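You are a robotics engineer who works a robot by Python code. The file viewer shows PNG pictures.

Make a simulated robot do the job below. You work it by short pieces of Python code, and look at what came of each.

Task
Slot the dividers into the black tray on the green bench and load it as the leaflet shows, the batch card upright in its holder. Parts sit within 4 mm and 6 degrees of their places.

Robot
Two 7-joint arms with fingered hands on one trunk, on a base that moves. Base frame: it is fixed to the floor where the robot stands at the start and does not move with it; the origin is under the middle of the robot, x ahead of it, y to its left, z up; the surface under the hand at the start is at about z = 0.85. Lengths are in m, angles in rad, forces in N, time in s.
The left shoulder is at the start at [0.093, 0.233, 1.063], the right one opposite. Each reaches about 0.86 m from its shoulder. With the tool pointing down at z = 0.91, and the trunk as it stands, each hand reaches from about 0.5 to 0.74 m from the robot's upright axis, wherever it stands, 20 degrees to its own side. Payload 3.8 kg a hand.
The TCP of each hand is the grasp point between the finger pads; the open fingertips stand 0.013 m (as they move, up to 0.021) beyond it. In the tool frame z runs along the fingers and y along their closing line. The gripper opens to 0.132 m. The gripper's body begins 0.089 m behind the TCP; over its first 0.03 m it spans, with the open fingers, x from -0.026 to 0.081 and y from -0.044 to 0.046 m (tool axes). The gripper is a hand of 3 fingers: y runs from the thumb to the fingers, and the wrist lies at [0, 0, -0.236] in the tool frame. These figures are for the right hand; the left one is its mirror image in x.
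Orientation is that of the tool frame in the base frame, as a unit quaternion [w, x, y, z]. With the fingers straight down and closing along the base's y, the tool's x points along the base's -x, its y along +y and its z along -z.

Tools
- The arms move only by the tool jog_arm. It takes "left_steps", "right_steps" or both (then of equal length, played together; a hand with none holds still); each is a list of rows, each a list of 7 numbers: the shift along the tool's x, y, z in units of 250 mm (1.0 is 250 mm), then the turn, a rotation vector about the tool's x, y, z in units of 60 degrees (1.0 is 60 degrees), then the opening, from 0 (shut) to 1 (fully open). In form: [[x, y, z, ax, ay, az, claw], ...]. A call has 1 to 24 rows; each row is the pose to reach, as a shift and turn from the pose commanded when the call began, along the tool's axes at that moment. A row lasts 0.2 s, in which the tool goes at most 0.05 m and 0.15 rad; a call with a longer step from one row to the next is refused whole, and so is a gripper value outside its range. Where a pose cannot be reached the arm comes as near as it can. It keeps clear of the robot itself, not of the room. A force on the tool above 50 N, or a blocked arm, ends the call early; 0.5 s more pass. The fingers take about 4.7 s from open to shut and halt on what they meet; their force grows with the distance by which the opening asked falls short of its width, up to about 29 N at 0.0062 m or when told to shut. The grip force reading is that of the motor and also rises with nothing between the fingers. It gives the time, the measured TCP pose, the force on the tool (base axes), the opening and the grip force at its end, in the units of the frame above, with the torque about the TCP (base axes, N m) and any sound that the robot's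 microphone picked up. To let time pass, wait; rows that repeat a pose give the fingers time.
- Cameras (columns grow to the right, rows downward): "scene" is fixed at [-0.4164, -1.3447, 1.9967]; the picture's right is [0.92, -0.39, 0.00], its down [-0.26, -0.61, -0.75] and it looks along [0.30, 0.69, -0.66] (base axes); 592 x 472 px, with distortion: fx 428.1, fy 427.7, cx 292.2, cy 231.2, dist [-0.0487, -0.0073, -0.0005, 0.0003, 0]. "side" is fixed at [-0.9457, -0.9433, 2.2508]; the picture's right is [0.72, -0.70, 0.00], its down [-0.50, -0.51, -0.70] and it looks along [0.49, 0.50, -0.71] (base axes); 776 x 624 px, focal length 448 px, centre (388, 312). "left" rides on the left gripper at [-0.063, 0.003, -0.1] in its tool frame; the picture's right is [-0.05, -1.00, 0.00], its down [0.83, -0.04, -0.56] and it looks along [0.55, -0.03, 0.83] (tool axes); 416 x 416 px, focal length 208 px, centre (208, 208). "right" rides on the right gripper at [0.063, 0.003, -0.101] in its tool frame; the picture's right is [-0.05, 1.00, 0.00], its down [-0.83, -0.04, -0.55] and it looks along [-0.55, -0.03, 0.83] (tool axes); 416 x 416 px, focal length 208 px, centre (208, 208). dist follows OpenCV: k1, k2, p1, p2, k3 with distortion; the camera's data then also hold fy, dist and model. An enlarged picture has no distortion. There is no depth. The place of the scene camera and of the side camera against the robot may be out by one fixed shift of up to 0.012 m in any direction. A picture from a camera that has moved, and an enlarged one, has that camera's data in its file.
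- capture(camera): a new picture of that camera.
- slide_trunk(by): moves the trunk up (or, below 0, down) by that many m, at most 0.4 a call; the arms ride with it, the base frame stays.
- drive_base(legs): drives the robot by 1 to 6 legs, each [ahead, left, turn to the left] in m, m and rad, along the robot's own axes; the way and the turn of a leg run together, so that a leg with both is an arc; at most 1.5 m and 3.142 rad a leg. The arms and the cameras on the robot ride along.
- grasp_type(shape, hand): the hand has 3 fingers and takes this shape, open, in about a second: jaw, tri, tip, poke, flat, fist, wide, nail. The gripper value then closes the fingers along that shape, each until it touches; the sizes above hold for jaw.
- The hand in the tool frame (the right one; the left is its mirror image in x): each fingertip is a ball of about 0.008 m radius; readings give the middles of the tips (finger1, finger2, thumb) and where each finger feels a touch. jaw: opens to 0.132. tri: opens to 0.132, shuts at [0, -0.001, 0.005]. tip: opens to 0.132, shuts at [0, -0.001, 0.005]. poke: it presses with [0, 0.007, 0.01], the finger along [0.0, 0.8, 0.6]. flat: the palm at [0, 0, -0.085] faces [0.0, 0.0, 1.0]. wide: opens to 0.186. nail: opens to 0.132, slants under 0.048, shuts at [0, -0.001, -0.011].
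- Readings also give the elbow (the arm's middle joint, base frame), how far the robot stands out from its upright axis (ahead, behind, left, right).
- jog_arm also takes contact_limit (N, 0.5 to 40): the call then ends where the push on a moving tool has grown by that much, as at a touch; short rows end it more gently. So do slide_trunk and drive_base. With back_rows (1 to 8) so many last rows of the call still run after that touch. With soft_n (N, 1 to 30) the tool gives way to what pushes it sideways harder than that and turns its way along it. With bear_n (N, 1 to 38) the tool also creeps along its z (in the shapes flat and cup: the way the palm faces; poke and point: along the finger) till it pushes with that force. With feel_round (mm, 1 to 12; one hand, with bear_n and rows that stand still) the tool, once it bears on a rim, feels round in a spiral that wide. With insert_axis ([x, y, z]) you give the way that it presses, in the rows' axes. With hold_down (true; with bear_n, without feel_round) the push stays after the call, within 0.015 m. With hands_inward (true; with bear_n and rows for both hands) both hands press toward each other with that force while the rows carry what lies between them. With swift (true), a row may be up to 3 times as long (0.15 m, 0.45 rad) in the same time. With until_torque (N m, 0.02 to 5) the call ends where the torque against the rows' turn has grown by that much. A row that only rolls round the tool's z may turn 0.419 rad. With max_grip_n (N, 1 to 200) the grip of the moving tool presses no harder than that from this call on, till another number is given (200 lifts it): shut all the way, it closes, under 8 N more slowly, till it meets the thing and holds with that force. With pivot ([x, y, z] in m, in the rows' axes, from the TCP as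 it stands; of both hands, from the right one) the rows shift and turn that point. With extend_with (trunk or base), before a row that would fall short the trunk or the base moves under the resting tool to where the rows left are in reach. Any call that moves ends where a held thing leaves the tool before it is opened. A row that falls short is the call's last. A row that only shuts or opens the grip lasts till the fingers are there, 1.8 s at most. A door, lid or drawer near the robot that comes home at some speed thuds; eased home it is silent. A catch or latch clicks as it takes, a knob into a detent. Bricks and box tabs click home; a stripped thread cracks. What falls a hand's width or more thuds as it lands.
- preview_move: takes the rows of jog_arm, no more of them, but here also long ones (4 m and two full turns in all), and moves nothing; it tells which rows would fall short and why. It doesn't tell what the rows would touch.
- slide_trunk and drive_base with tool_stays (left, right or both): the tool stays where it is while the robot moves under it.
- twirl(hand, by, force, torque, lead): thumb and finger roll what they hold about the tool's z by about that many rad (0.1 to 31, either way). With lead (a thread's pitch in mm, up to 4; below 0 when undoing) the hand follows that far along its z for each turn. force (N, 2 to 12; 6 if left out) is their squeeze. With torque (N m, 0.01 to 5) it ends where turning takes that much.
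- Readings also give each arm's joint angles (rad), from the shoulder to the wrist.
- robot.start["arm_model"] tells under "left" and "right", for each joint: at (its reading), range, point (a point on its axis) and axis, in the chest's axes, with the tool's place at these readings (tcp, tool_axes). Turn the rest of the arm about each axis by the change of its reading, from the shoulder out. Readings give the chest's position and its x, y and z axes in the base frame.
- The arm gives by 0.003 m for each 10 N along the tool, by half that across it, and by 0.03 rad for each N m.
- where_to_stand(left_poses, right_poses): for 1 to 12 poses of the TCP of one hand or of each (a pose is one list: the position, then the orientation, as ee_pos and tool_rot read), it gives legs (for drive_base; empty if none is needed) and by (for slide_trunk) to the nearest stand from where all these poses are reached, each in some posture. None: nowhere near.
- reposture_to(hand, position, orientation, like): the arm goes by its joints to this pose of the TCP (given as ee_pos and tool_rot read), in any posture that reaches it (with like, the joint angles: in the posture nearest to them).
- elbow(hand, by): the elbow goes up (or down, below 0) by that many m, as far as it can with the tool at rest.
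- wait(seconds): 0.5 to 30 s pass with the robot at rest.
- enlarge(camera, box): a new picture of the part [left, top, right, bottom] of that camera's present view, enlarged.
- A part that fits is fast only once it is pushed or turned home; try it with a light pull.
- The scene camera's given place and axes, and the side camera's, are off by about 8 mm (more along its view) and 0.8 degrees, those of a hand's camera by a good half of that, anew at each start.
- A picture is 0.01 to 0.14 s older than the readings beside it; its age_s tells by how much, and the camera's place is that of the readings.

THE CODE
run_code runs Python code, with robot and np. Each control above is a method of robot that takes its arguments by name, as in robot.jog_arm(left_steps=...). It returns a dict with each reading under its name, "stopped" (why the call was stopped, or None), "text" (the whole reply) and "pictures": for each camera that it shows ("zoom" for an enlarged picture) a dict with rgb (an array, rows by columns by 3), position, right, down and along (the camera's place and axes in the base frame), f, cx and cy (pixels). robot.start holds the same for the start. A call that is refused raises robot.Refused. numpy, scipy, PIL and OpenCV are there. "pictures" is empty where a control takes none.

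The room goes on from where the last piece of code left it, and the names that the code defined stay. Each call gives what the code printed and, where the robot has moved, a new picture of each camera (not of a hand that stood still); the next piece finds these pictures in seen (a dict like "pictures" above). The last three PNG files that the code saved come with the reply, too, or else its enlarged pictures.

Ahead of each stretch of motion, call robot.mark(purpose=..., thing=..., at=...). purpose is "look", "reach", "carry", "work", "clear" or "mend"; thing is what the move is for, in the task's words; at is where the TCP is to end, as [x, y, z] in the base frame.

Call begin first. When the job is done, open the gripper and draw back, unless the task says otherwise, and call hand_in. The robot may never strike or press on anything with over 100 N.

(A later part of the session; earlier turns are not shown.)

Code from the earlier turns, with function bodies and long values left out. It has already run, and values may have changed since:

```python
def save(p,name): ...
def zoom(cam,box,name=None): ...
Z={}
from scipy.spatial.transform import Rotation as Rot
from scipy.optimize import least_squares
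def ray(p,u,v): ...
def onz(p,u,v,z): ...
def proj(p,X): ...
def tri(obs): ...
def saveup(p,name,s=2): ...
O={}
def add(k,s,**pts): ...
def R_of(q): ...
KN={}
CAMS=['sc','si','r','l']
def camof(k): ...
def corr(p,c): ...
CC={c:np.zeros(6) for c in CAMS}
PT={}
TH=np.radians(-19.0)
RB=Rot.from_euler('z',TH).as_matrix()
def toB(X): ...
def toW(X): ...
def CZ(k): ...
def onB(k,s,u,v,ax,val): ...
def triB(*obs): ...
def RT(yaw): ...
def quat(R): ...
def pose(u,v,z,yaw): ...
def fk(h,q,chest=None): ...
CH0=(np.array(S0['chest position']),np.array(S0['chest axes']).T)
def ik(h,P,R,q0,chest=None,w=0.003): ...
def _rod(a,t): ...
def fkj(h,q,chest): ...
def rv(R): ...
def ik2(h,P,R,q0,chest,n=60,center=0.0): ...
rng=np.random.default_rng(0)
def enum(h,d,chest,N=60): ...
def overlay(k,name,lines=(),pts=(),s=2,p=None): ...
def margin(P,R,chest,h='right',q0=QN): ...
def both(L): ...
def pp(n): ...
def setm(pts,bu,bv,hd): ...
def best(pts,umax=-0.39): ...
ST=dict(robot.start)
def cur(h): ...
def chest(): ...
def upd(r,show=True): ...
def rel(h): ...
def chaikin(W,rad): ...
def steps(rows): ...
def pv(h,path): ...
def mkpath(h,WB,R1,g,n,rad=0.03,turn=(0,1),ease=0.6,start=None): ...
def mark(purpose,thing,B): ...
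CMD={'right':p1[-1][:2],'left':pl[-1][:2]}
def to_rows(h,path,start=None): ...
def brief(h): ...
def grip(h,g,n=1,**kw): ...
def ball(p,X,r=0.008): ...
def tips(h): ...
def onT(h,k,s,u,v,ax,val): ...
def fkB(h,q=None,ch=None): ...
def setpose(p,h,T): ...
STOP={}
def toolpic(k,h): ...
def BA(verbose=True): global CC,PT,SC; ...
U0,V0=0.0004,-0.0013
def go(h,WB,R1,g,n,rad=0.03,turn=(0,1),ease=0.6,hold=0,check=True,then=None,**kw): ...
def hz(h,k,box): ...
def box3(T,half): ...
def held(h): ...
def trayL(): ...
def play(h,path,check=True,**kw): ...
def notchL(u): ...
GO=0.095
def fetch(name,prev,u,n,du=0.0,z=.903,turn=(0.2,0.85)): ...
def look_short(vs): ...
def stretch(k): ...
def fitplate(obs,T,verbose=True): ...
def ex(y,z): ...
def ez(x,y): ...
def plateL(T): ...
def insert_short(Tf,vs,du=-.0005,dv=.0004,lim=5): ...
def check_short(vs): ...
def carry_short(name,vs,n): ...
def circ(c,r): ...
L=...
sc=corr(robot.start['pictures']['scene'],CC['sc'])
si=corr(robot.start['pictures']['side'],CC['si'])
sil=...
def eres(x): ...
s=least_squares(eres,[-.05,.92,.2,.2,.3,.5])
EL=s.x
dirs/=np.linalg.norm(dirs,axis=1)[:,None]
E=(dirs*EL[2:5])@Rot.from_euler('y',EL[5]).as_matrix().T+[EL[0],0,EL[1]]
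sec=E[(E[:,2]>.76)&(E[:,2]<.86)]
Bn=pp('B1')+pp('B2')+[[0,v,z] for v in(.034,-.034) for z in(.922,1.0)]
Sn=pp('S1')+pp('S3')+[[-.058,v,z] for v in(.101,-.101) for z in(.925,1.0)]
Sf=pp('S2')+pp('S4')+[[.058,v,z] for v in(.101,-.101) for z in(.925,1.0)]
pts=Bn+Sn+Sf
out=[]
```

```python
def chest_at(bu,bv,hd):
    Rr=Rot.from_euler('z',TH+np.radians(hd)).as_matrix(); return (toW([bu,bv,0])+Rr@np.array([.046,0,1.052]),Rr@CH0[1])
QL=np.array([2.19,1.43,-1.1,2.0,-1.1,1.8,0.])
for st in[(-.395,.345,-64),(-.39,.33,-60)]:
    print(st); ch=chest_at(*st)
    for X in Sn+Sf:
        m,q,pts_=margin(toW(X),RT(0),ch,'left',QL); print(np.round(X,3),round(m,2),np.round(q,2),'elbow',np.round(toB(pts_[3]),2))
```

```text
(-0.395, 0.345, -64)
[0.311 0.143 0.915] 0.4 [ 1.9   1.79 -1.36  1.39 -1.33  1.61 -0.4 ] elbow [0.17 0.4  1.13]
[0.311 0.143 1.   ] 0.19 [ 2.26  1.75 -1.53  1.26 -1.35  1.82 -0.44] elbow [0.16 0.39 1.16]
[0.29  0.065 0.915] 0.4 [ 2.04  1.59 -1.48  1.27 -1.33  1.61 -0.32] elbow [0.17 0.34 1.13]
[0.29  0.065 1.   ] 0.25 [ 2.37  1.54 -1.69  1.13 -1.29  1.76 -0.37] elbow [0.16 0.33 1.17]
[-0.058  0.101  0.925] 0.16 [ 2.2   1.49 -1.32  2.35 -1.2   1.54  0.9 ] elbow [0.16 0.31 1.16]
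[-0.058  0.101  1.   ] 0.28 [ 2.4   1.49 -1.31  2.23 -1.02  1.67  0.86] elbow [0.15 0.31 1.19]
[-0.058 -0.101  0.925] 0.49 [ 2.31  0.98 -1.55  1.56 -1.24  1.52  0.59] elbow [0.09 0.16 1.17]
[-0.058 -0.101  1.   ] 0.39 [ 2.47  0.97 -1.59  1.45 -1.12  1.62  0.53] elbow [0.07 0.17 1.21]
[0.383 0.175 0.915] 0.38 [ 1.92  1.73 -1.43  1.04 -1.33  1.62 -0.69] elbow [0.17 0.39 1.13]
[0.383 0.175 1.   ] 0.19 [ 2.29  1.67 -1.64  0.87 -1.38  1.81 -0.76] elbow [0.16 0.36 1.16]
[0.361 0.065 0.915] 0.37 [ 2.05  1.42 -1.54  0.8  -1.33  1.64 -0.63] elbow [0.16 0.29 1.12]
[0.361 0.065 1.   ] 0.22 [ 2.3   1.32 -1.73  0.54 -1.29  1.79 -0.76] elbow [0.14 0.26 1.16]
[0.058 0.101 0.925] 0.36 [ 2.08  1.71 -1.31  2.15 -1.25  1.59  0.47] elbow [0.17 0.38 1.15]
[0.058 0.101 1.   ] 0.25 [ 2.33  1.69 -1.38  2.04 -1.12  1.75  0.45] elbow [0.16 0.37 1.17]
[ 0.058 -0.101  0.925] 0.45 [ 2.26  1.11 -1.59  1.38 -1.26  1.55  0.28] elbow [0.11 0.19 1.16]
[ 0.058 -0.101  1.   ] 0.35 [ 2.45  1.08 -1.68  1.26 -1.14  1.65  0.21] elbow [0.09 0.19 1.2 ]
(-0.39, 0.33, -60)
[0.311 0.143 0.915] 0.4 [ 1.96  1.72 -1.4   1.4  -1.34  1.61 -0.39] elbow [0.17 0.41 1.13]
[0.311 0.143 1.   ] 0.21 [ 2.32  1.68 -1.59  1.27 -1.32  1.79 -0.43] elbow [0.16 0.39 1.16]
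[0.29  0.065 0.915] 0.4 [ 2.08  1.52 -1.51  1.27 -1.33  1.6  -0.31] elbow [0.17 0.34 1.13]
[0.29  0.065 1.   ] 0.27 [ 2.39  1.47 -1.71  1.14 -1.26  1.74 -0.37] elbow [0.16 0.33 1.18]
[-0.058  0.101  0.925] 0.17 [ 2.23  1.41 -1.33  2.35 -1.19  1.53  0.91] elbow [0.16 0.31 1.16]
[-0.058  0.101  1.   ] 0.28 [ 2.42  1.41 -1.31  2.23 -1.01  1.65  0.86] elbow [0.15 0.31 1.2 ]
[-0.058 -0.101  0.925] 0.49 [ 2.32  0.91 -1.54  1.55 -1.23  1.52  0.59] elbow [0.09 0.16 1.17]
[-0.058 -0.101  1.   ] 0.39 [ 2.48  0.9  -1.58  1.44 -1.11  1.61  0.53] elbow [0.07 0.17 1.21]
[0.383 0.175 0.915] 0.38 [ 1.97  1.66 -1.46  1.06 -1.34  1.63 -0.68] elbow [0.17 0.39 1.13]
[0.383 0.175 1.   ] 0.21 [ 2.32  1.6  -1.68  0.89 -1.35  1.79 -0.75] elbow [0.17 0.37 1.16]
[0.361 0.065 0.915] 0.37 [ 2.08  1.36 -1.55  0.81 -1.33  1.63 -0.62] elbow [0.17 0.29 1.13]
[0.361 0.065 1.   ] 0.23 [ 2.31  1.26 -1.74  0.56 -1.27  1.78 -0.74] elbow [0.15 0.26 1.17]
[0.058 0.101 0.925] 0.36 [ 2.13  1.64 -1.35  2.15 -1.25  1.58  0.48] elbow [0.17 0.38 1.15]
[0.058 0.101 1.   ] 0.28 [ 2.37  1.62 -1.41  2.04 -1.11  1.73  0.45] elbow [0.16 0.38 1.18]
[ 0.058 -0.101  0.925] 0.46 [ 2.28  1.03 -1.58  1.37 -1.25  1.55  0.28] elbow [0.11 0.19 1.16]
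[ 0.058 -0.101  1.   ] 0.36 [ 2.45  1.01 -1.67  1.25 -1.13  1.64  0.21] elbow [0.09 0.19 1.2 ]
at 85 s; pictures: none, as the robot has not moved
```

```python
c=toB(CMD['right'][0])
mark('clear','third short divider',[c[0],c[1],1.0])
grip('right',GO)
go('right',[[c[0],c[1],1.0]],RT(0),GO,6,turn=(.3,1))
BASE=np.array([0.,0.,0.])
def drive_to(bu,bv,hd,purpose,thing,h):
    global BASE
    Pw=toW([bu,bv,0]); th=TH+np.radians(hd); dl=th-BASE[2]
    d=Rot.from_euler('z',-(BASE[2]+dl/2)).as_matrix()@(Pw-[BASE[0],BASE[1],0])/np.sinc(dl/2/np.pi)
    Rd=Rot.from_euler('z',dl).as_matrix()
    mark(purpose,thing,toB(Pw+Rd@(CMD[h][0]-[BASE[0],BASE[1],0])))
    print('leg',d[:2],dl)
    r=upd(robot.drive_base(legs=[[float(d[0]),float(d[1]),float(dl)]]))
    BASE=np.array(ST['robot x, y, heading']); print('stand',toB([BASE[0],BASE[1],0]),np.degrees(BASE[2]-TH))
    for hh in CMD:
        P,R,_,_=fkj(hh,ST[hh+'_joint angles'],chest()); CMD[hh]=((P+cur(hh)[0])/2,cur(hh)[1]); print(hh,rel(hh),fkB(hh))
drive_to(-.39,.33,-60,'reach','first bush','left')
```

```text
t 86.3 stopped: None | pos [0.0006 0.0697 0.8975] ypr [ 0.23 -0.14  3.28] open 0.0132 grip 0.1 F [-0.5 -0.6  0.2] M [ 0.01  0.01 -0.01]
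   q [1.918, 2.159, -1.379, 2.201, -1.232, 1.429, 2.377] tips [[0.0123, 0.0145, 0.005], [-0.0117, 0.0142, 0.0051], [0.0002, -0.0134, 0.0048]] meas-cmd [-0.      0.002  -0.0006]
   > left_mean force: [-0.1, -0.15, 0.11]
   > right_mean force: [-0.13, -0.44, 0.35]
t 87.9 stopped: None | pos [0.0002 0.0681 0.9997] ypr [ 0.24  0.   -0.  ] open 0.0142 grip 0.0 F [-0.4 -0.4  0. ] M [-0.03  0.01  0.03]
   q [1.998, 2.087, -1.105, 2.072, -1.11, 1.792, 2.436] tips [[0.0123, 0.0145, 0.005], [-0.0117, 0.0142, 0.0051], [-0.0003, -0.0156, 0.0039]] meas-cmd [-0.0004  0.0004 -0.0003]
   fk [-0.0002  0.0687  0.9994] [0.2936 0.0381 0.1457] cmd [0.0006 0.0677 1.    ]
leg [0.0916 0.0145] -1.3788101090755203
time_s: 91.8
left_ee_pos: [0.3668, -0.4091, 1.0207]
left_tool_rot: [0.001, 0.634, 0.773, 0.0]
left_contact_force: [-0.8, 0.6, 0.1]
left_moment: [0.02, 0.01, 0.01]
left_opening: 0.1318
left_finger_force: 0.0
left_shape: jaw
left_fingertips: [[-0.0119, 0.0745, 0.0048], [0.0116, 0.0748, 0.0061], [-0.0001, -0.0752, 0.0037]]
left_joint angles: [2.19, 1.433, -1.075, 2.021, -1.1, 1.848, -0.384]
left_elbow: [0.5899, -0.2325, 1.163]
right_ee_pos: [-0.2687, -0.4728, 1.0001]
right_tool_rot: [0.0, 0.752, 0.659, 0.0]
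right_contact_force: [-0.3, 0.2, -0.7]
right_moment: [-0.01, 0.0, 0.02]
right_opening: 0.0142
right_finger_force: 0.1
right_shape: jaw
right_fingertips: [[0.0123, 0.0145, 0.005], [-0.0117, 0.0142, 0.0051], [-0.0003, -0.0156, 0.0039]]
right_joint angles: [1.998, 2.089, -1.107, 2.072, -1.112, 1.792, 2.436]
right_elbow: [-0.4434, -0.2438, 1.1576]
trunk travel left (down, up): [-0.353, 0.129]
robot x, y, heading: [0.0693, -0.0388, -1.372]
stands out: [0.506, 0.28, 0.537, 0.617]
chest position: [0.0794, -0.0865, 1.0507]
chest axes: [[0.1716, -0.8592, -0.482], [0.9806, 0.1958, 0.0001], [0.0943, -0.4727, 0.8762]]
stand [-0.3957  0.3329  0.    ] -59.60980949194895
right (array([-0.574 , -0.1875,  1.0001]), array([-78.5419,   0.    ,  -0.    ])) (array([-0.575 , -0.1882,  0.9978]), array([-78.5812,  -0.0541,   0.0295]))
left (array([0.0061, 0.0797, 1.0207]), array([-59.716 ,  -0.1075,  -0.0399])) (array([0.0065, 0.0799, 1.019 ]), array([-59.6532,  -0.0297,   0.0635]))
at 92 s; pictures: scene, right, left, side
```

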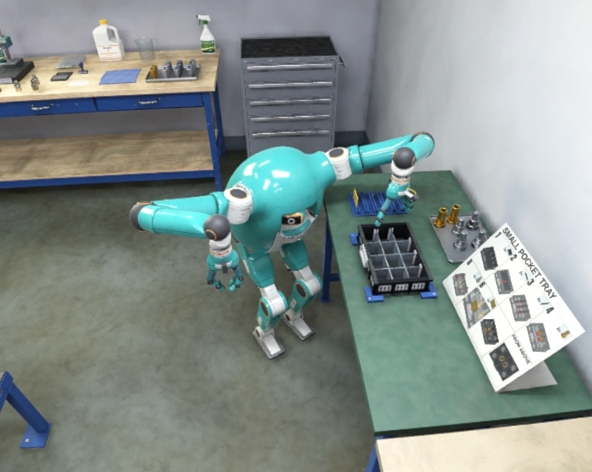

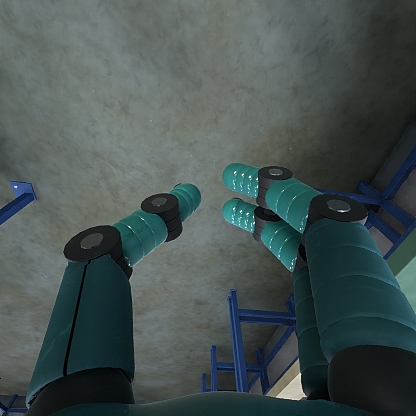

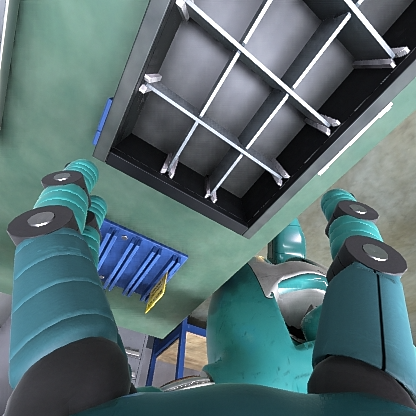

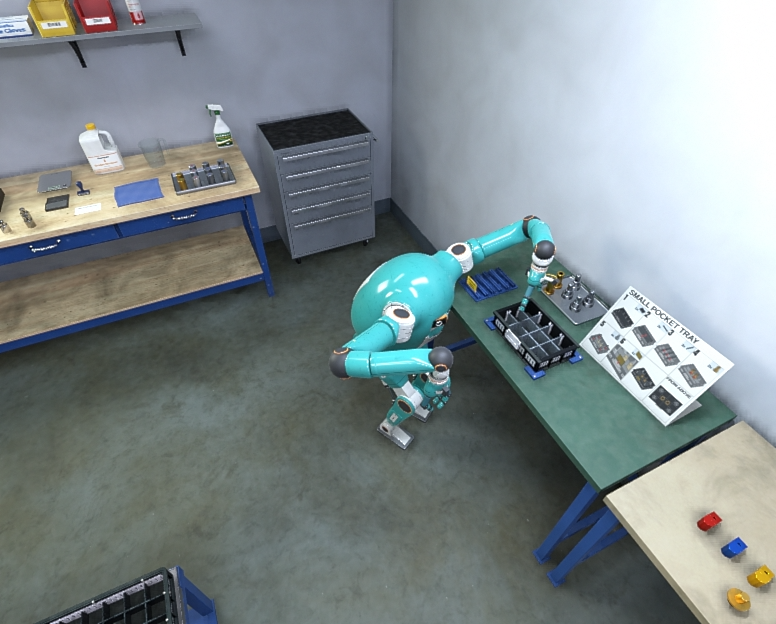

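```python
hz('left','l_t',[80,0,350,270]); STOP['l_t']=4
grid=[toW([U0+a,V0+b,.904]) for a in(-.029,.029) for b in(-.0675,0,.0675)]
overlay('l_t','a.png',trayL(),grid+[PT['NL'],PT['FL']],3)
Z['sc_h2']=zoom('scene',[350,142,465,240]); p=CZ('sc_h2'); P,R=CMD['left']
overlay('sc_h2','b.png',[ball(p,X) for X in tips('left')]+[ball(p,P+R@[0,0,-.236],.041)],[],2)
Z['si_h2']=zoom('side',[490,232,595,317]); p=CZ('si_h2')
overlay('si_h2','c.png',[ball(p,X) for X in tips('left')]+[ball(p,P+R@[0,0,-.236],.041)],[],2)
```

```text
at 92 s; pictures: a.png, b.png, c.png
```

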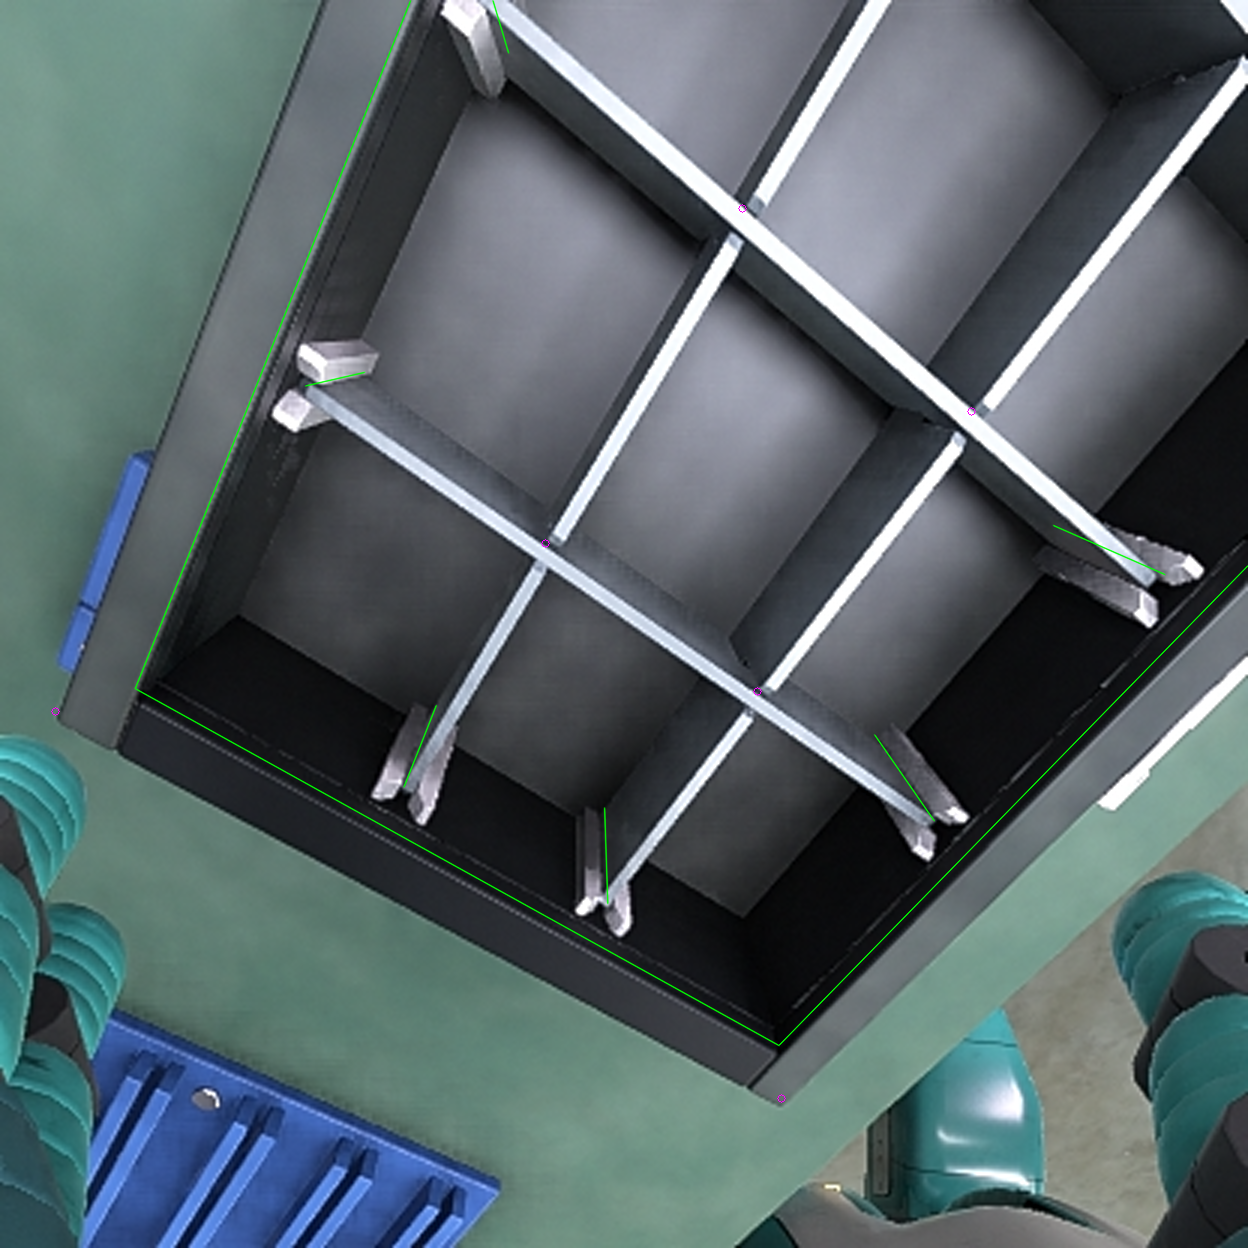

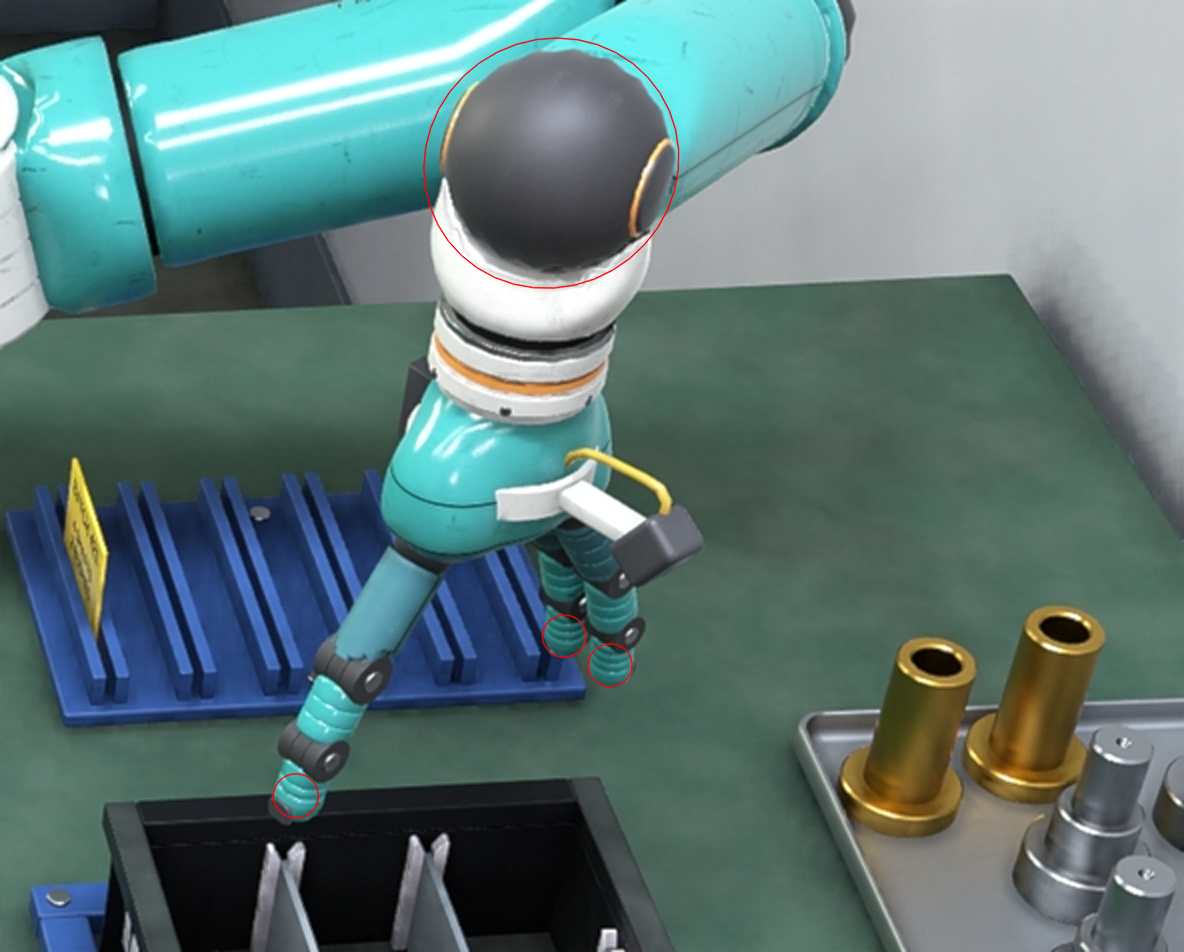

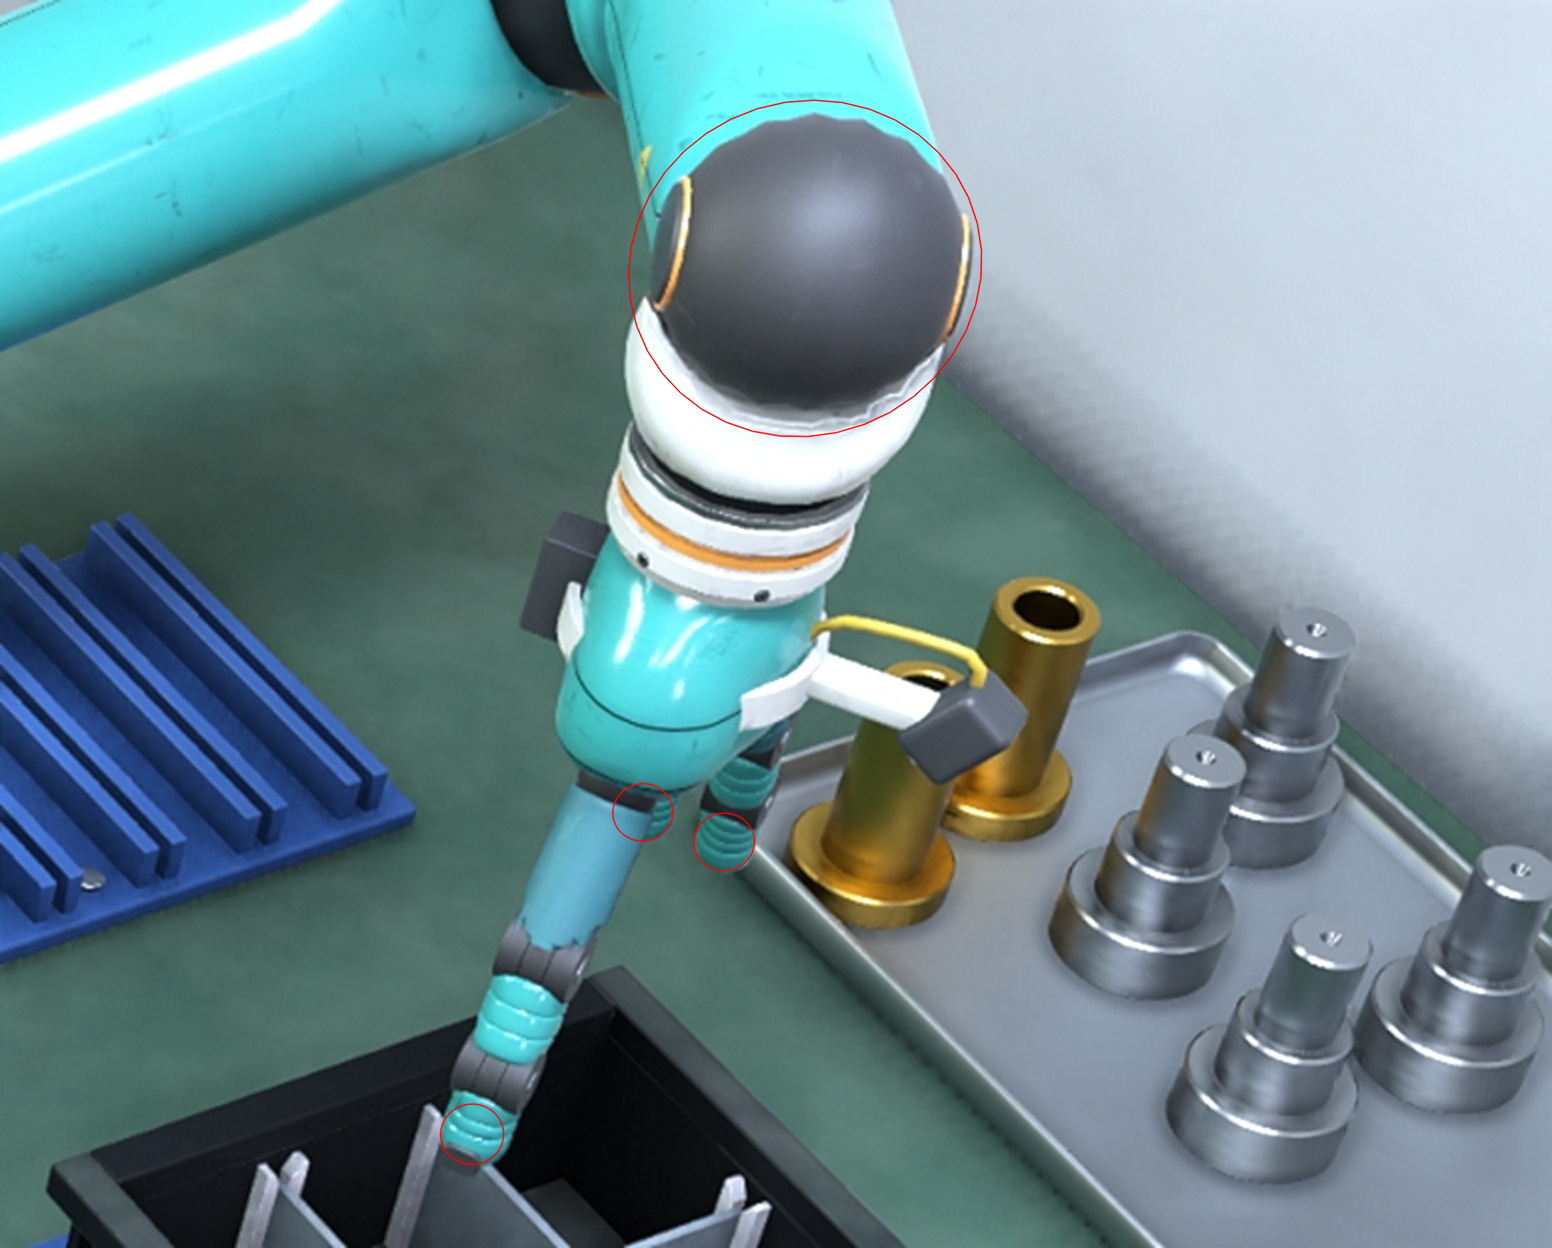

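```python
PB={n:toB(PT[n]) for n in['B1','B2','S1','S2','S3','S4']}
def ydir(yaw): a=np.radians(yaw); return np.array([-np.sin(a),np.cos(a),0])
def partL(n,top,ax=np.array([0,0,1.])):
    prof=[(0,.0155),(.0655,.0245),(.0755,.0245)] if n[0]=='B' else [(0,.0115),(.0335,.0167),(.0575,.0245),(.0785,.0245)]
    a=np.cross(ax,[0,1,0]); a/=np.linalg.norm(a); b=np.cross(ax,a)
    return [[top-ax*d+r*(a*np.cos(w)+b*np.sin(w)) for w in np.linspace(0,2*np.pi,48)] for d,r in prof]
def look_part(n):
    p=hz('left','l_p',[113,90,303,280]); overlay('l_p','a.png',partL(n,toW(PB[n]))[:1]+[(ball(p,X),(0,255,0)) for X in tips('left')],[toW(PB[n])],3)
g=PB['B1']-.0018*ydir(0)+[0,.0008,0]
mark('reach','first bush',[g[0],g[1],.921])
go('left',[[g[0],g[1],.985],[g[0],g[1],.948]],RT(0),lambda t:1-.70*min(1,t*1.1),16,rad=[(0.12,0.03)],turn=(0,.8))
look_part('B1')
```

```text
t 95.4 stopped: None | pos [0.2568 0.2017 0.9463] ypr [ 0.11  0.11 -0.02] open 0.0387 grip 0.0 F [ 0.3 -0.4  0.8] M [ 0.02 -0.    0.01]
   q [1.829, 1.944, -1.19, 1.703, -1.271, 1.662, -0.286] tips [[-0.0116, 0.0271, 0.0049], [0.0116, 0.0268, 0.0049], [0.0003, -0.0275, 0.0049]] meas-cmd [ 0.0003 -0.0002 -0.0017]
   fk [0.2573 0.2026 0.946 ] [ 0.1381  0.1182 -0.1464] cmd [0.2565 0.2019 0.948 ]
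at 95 s; pictures: scene, left, side, a.png
```

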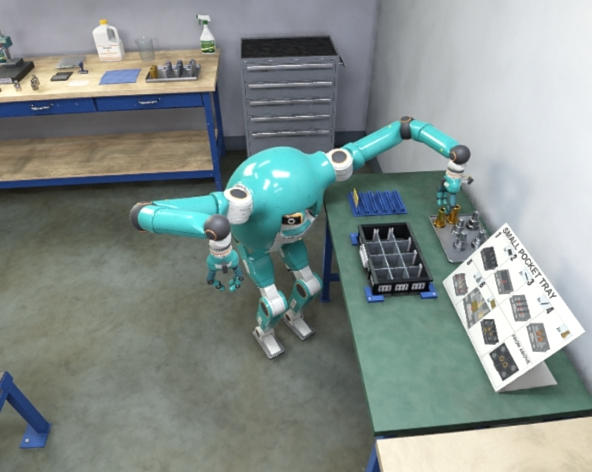

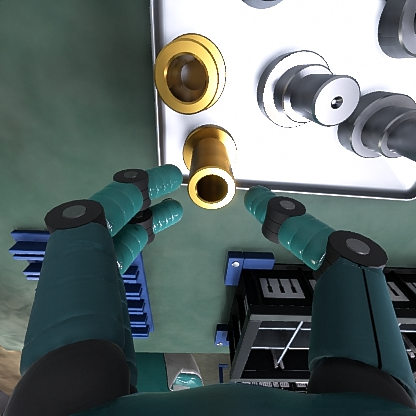

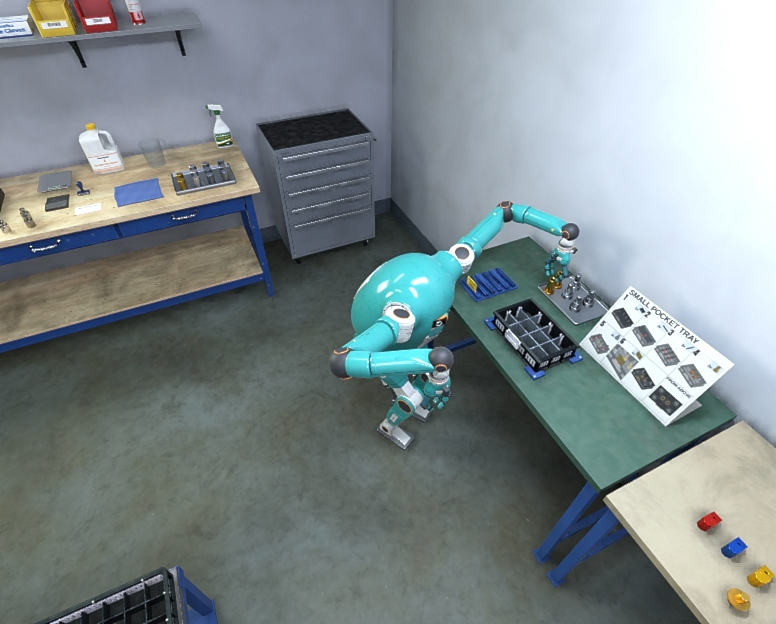

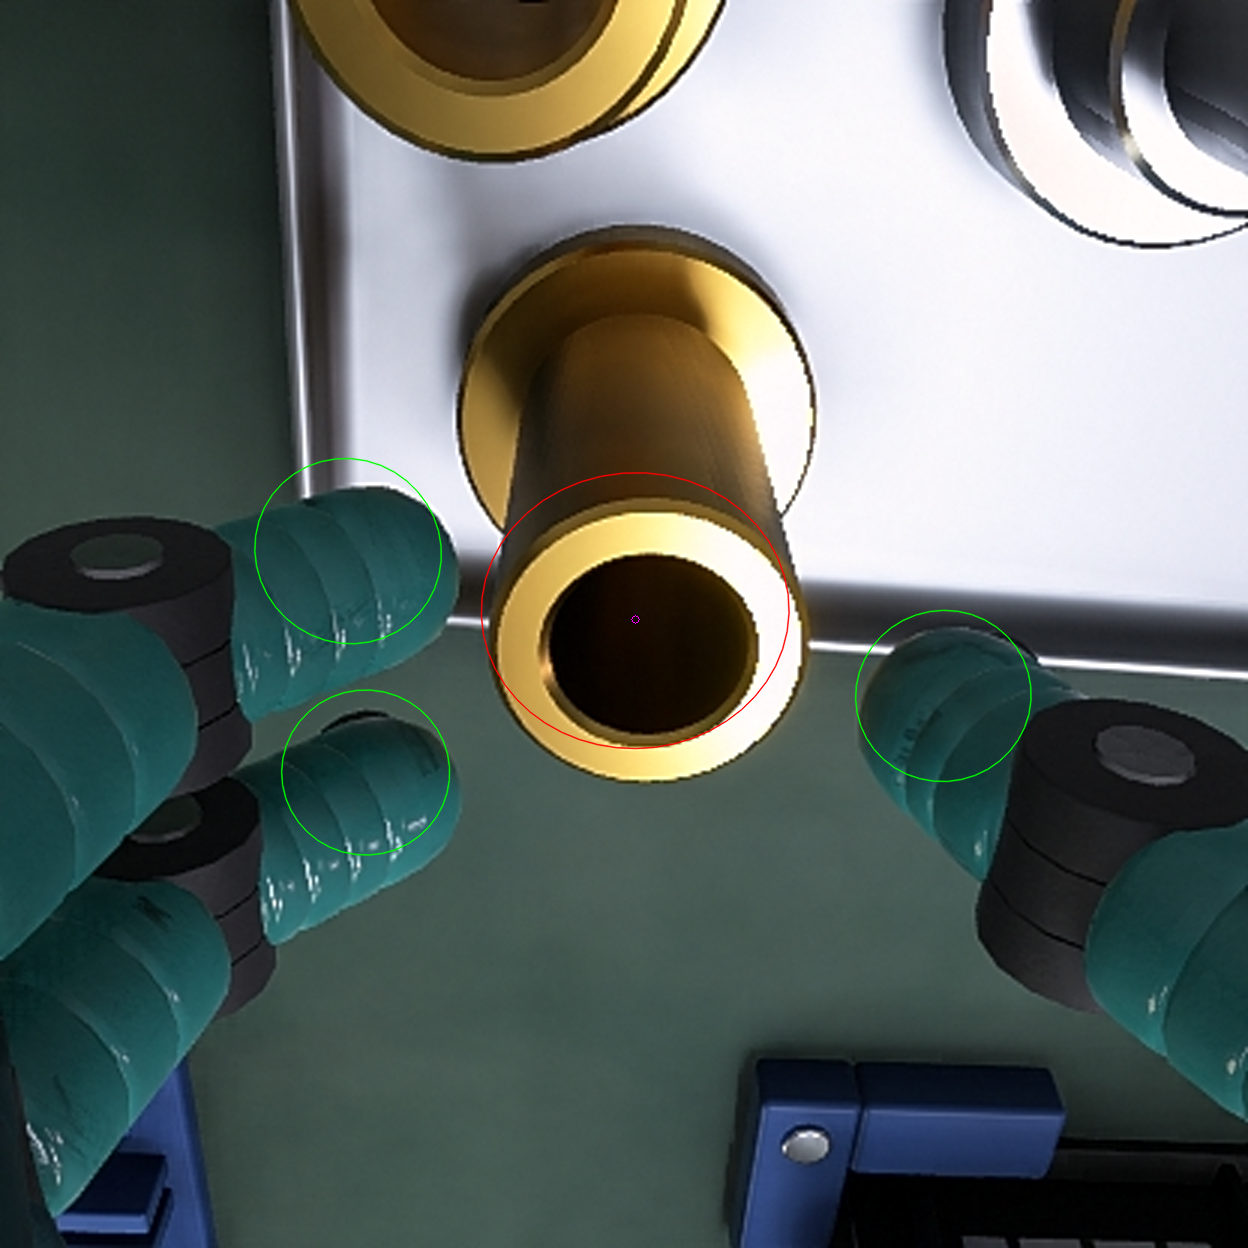

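```python
CMD['left']=(CMD['left'][0]+RB@[.0003,0,-.0012],CMD['left'][1])
Z['l_p1']=dict(Z['l_p']); setpose(Z['l_p1'],'left',(toW([.257,.2021,.9463]),cur('left')[1])); STOP['l_p1']=5
add('l_p1',3,B1=(651,650),sNL=(806,1144)); add('l_t',3,NL=(781,1103),FL=(59,717),rsR=(206,1099))
add(toolpic('l_p1','left'),3,c1=(365,579),c2=(378,795),ct=(947,714))
KN['c1'],KN['c2'],KN['ct']=np.array([[-.012,.027,.005],[.012,.027,.005],[0,-.0277,.0043]])
BA(False)
PB={n:toB(PT[n]) for n in['B1','B2','S1','S2','S3','S4']}; print(PB, toB(np.mean([PT[n] for n in ['NL','FL','FR','NR']],0)))
g=PB['B1']-.0018*ydir(0)
go('left',[[g[0],g[1],.921]],RT(0),.30,4,then=0.0,max_grip_n=22)
def look_held(n):
    c=np.mean([CMD['left'][0]],0)-[0,0,.03]
    for k,cam,cp,nm,w in[('sc_p','scene',sc,'b.png',30),('si_p','side',si,'c.png',26)]:
        u=proj(cp,c); Z[k]=zoom(cam,[int(u[0]-w),int(u[1]-w*.8),int(u[0]+w),int(u[1]+w*.8)])
        overlay(k,nm,partL(n,TOP()),[toW(toB(TOP()))],2 if cam=='scene' else 1.5)
    p=hz('left','l_p',[113,70,323,280]); overlay('l_p','a.png',partL(n,TOP()),[TOP()],3)
def grabbed(n):
    global TOFF
    TOFF=CMD['left'][1].T@(toW(PB[n])-CMD['left'][0])
def TOP(): return CMD['left'][0]+CMD['left'][1]@TOFF
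grabbed('B1'); look_held('B1')
```

```text
cost 5421.723140980147 323
sc [-0.0028  0.0464  0.0123  0.0144  0.0003 -0.0152] [0.0022 0.002  0.0025 0.0011 0.0013 0.0015]
si [ 0.0111  0.0465  0.0132  0.0183 -0.0013 -0.0261] [0.0026 0.0025 0.0025 0.0012 0.0013 0.0014]
r [-0.0028 -0.0005 -0.0036 -0.016   0.0056 -0.0056] [0.0004 0.0004 0.0007 0.0018 0.0019 0.0019]
l [-0.0015 -0.026  -0.0141 -0.1938 -0.0132  0.0245] [0.0005 0.0005 0.0007 0.0024 0.0022 0.0023]
{'B1': array([0.2479, 0.2023, 0.947 ]), 'B2': array([0.3095, 0.2189, 0.9458]), 'S1': array([0.3074, 0.1447, 0.9454]), 'S2': array([0.3792, 0.1786, 0.9458]), 'S3': array([0.2871, 0.0673, 0.945 ]), 'S4': array([0.3586, 0.0682, 0.9454])} [ 0.0032 -0.0016  0.9293]
t 98.3 stopped: None | pos [0.2477 0.2005 0.9218] ypr [0.11 0.13 0.09] open 0.0212 grip 22.2 F [-1.  -0.4  0. ] M [ 0.01  0.01 -0.03]
   q [1.785, 1.953, -1.216, 1.765, -1.274, 1.581, -0.255] tips [[-0.0116, 0.0257, 0.0056], [0.0124, 0.0104, 0.0033], [-0.0006, -0.0146, 0.0026]] meas-cmd [-0.0003 -0.0001  0.0008]
   > left_touch: [[-0.0102, 0.0195, 0.006], [0.0055, 0.0089, 0.0029], [-0.0021, -0.0088, 0.0031]]
   fk [0.2481 0.2002 0.9202] [ 0.0884  0.1708 -0.0338] cmd [0.2479 0.2005 0.921 ]
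at 98 s; pictures: scene, left, side, b.png, c.png, a.png
```

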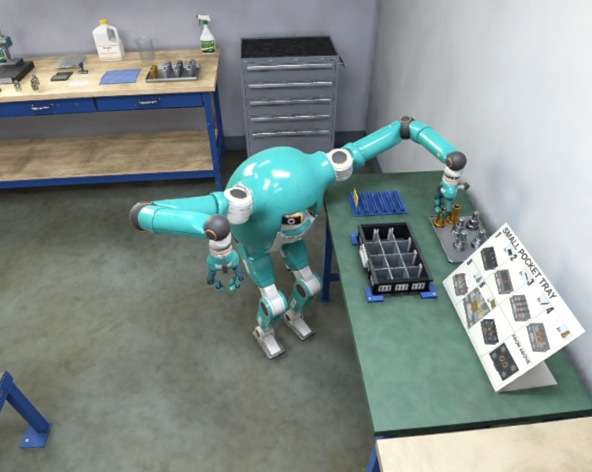

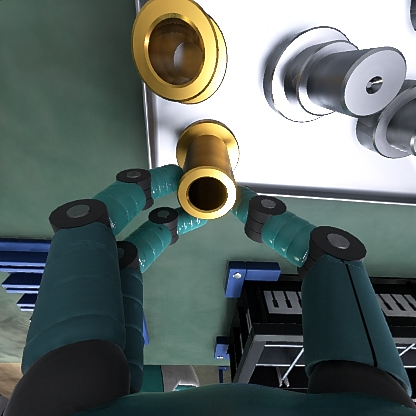

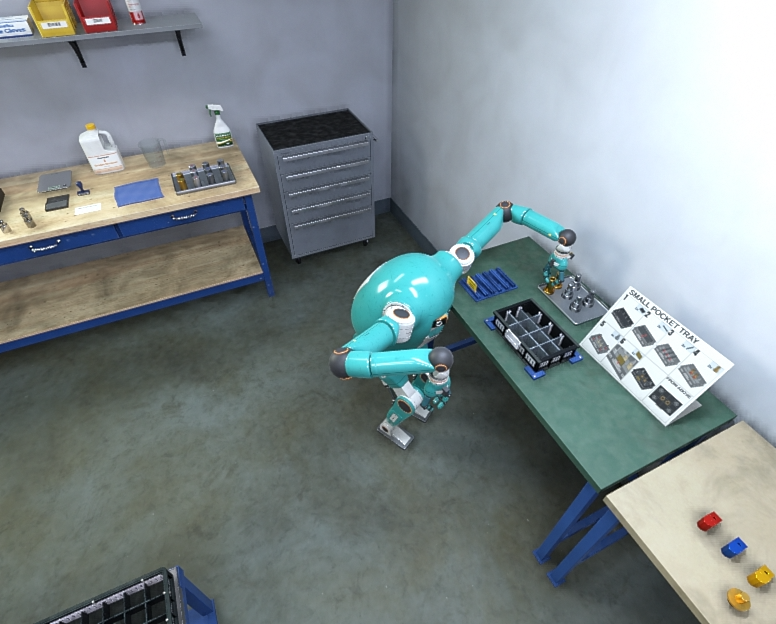

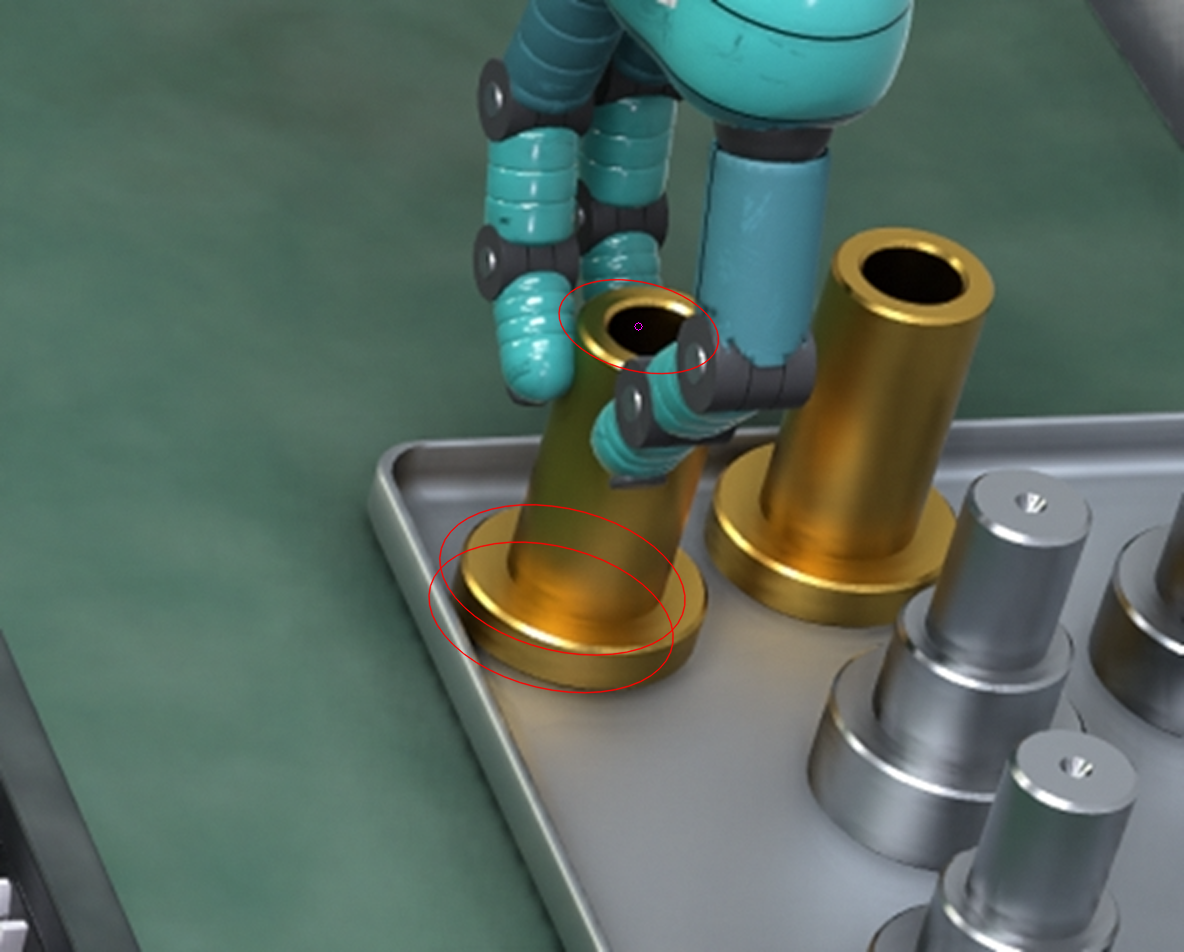

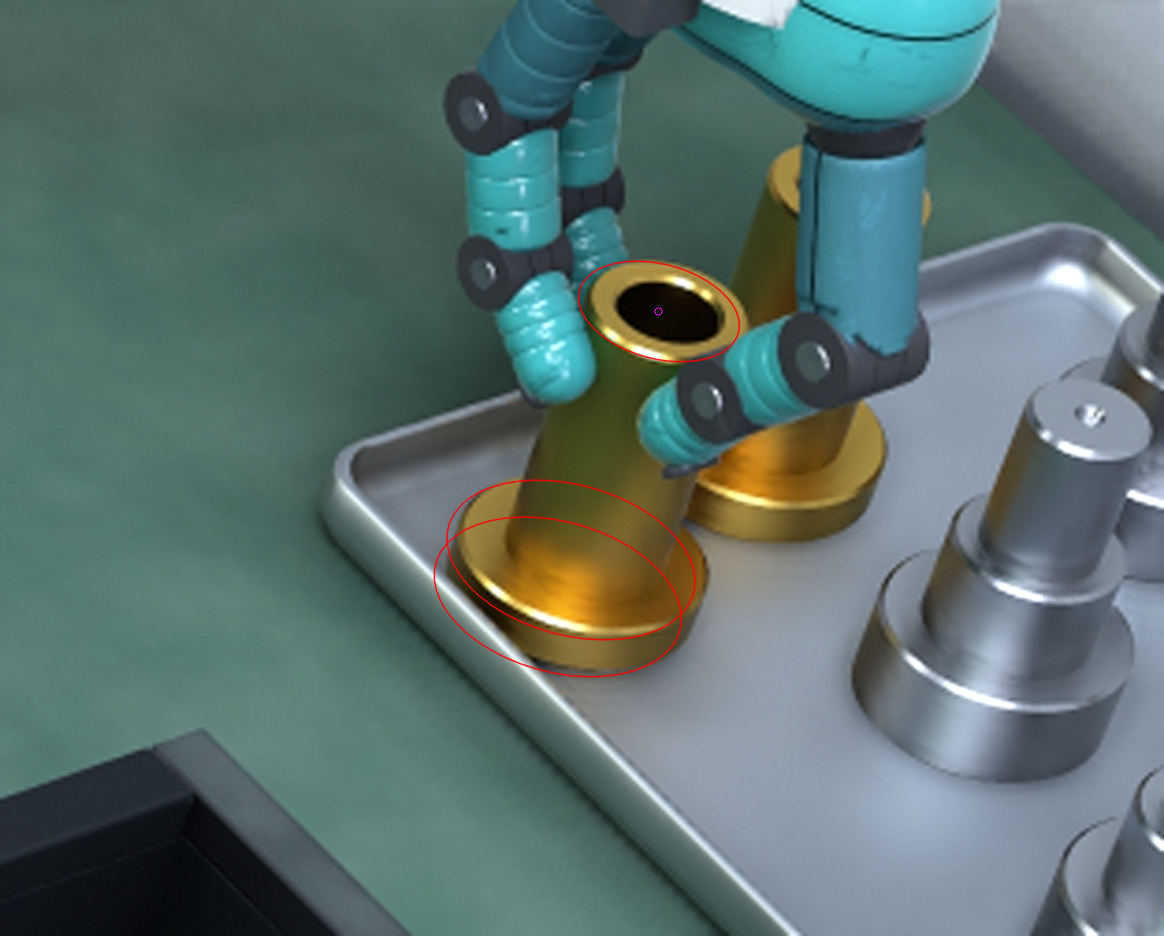

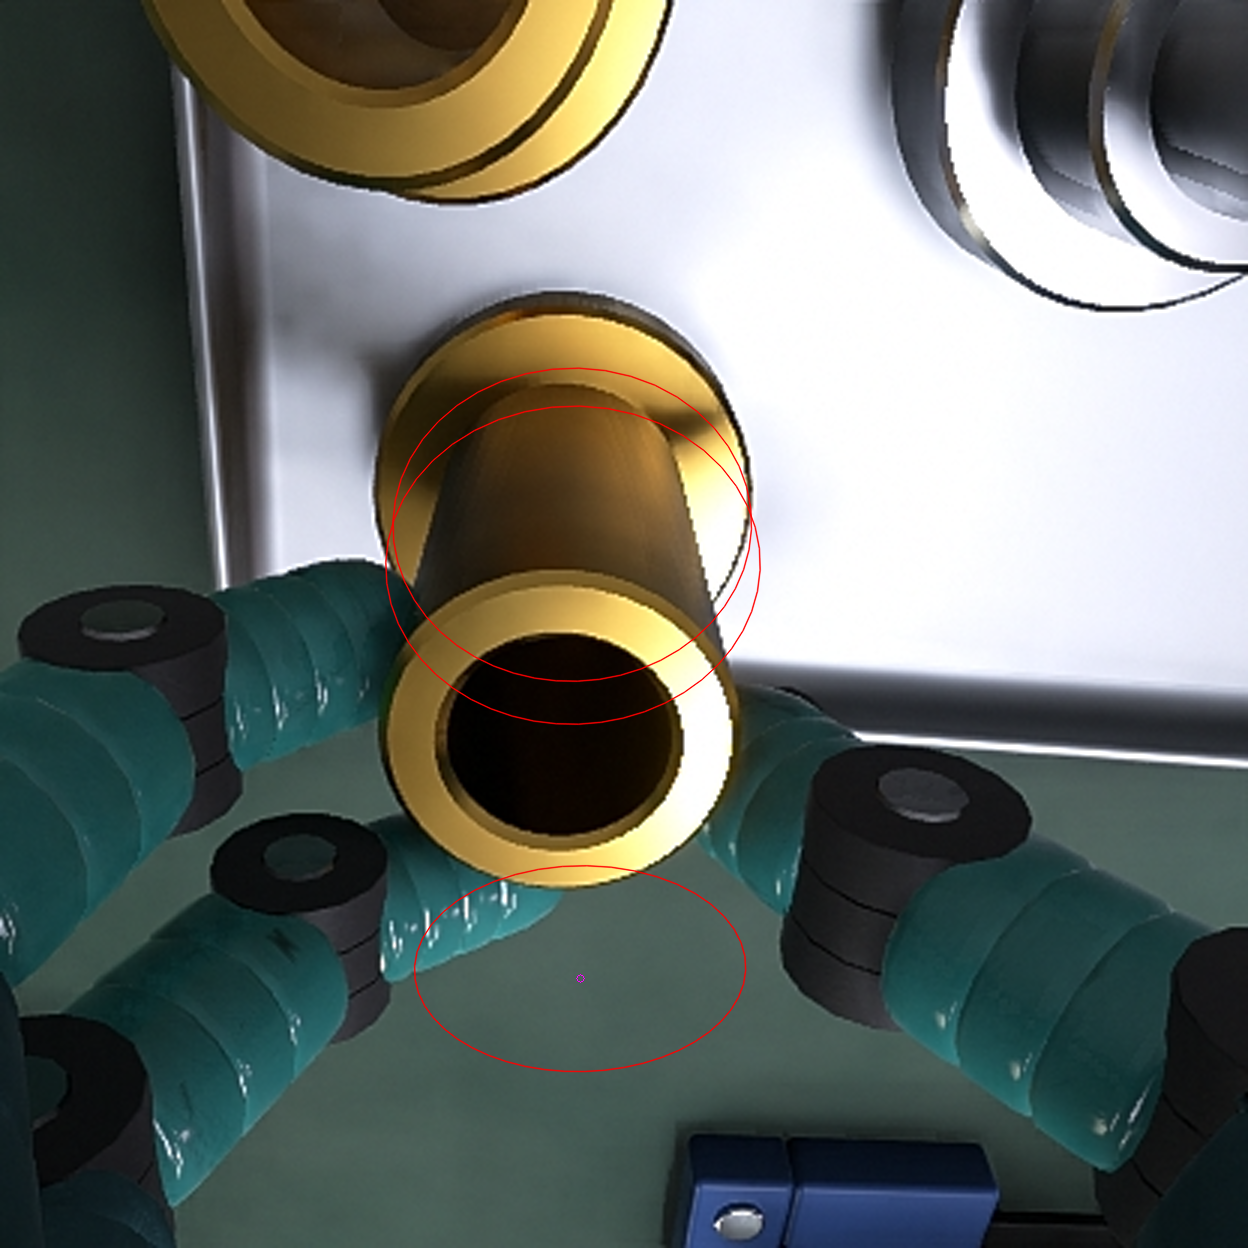

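```python
del O['sNL']['l_p1']
CC={c:np.zeros(6) for c in CAMS}
BA(False)
PB={n:toB(PT[n]) for n in['B1','B2','S1','S2','S3','S4']}; print(PB, toB(np.mean([PT[n] for n in ['NL','FL','FR','NR']],0)))
print(SC)
print(triB(('si_p',1.5,668,312),('l_p',3,560,742)))
overlay('sc_p','b.png',partL('B1',PT['B1']),[],2); overlay('l_p','a.png',partL('B1',PT['B1']),[PT['B1']],3)
```

```text
cost 47.497493350667845 321
sc [-0.0082  0.0135 -0.0024 -0.0033 -0.0002  0.01  ] [0.0022 0.0021 0.0024 0.0012 0.0012 0.0016]
si [-0.0019  0.0056  0.0039 -0.0008  0.0021 -0.0077] [0.0026 0.0026 0.0025 0.0012 0.0012 0.0015]
r [-0.0023  0.0013 -0.0004  0.0027  0.0013  0.0037] [0.0004 0.0004 0.0007 0.0018 0.0019 0.0019]
l [-0.0044  0.0008 -0.0036  0.002   0.0066  0.0034] [0.0005 0.0005 0.0007 0.0031 0.0025 0.0023]
{'B1': array([0.2562, 0.2025, 0.9291]), 'B2': array([0.3162, 0.219 , 0.9289]), 'S1': array([0.3108, 0.1423, 0.9318]), 'S2': array([0.383 , 0.1747, 0.9318]), 'S3': array([0.2897, 0.0647, 0.9319]), 'S4': array([0.3614, 0.0642, 0.9318])} [ 0.0002 -0.0013  0.9241]
{0: array([ 0.0003, -0.    ,  0.0002,  0.0001,  0.001 ,  0.0013]), 1: array([ 0.    , -0.0005, -0.0003,  0.0018, -0.0004,  0.0002]), 2: array([ 0.0002,  0.0006,  0.0002, -0.0015,  0.0006, -0.0004]), 3: array([ 0.0001,  0.0003,  0.0002, -0.0011,  0.0003,  0.0006]), 4: array([ 0.0001,  0.    ,  0.0001,  0.0009,  0.0014, -0.0003]), 5: array([-0.    , -0.0002, -0.    ,  0.0004, -0.0001, -0.    ])}
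(array([0.2574, 0.2043, 0.9297]), array([0.5, 0.5]))
at 98 s; pictures: b.png, a.png
```

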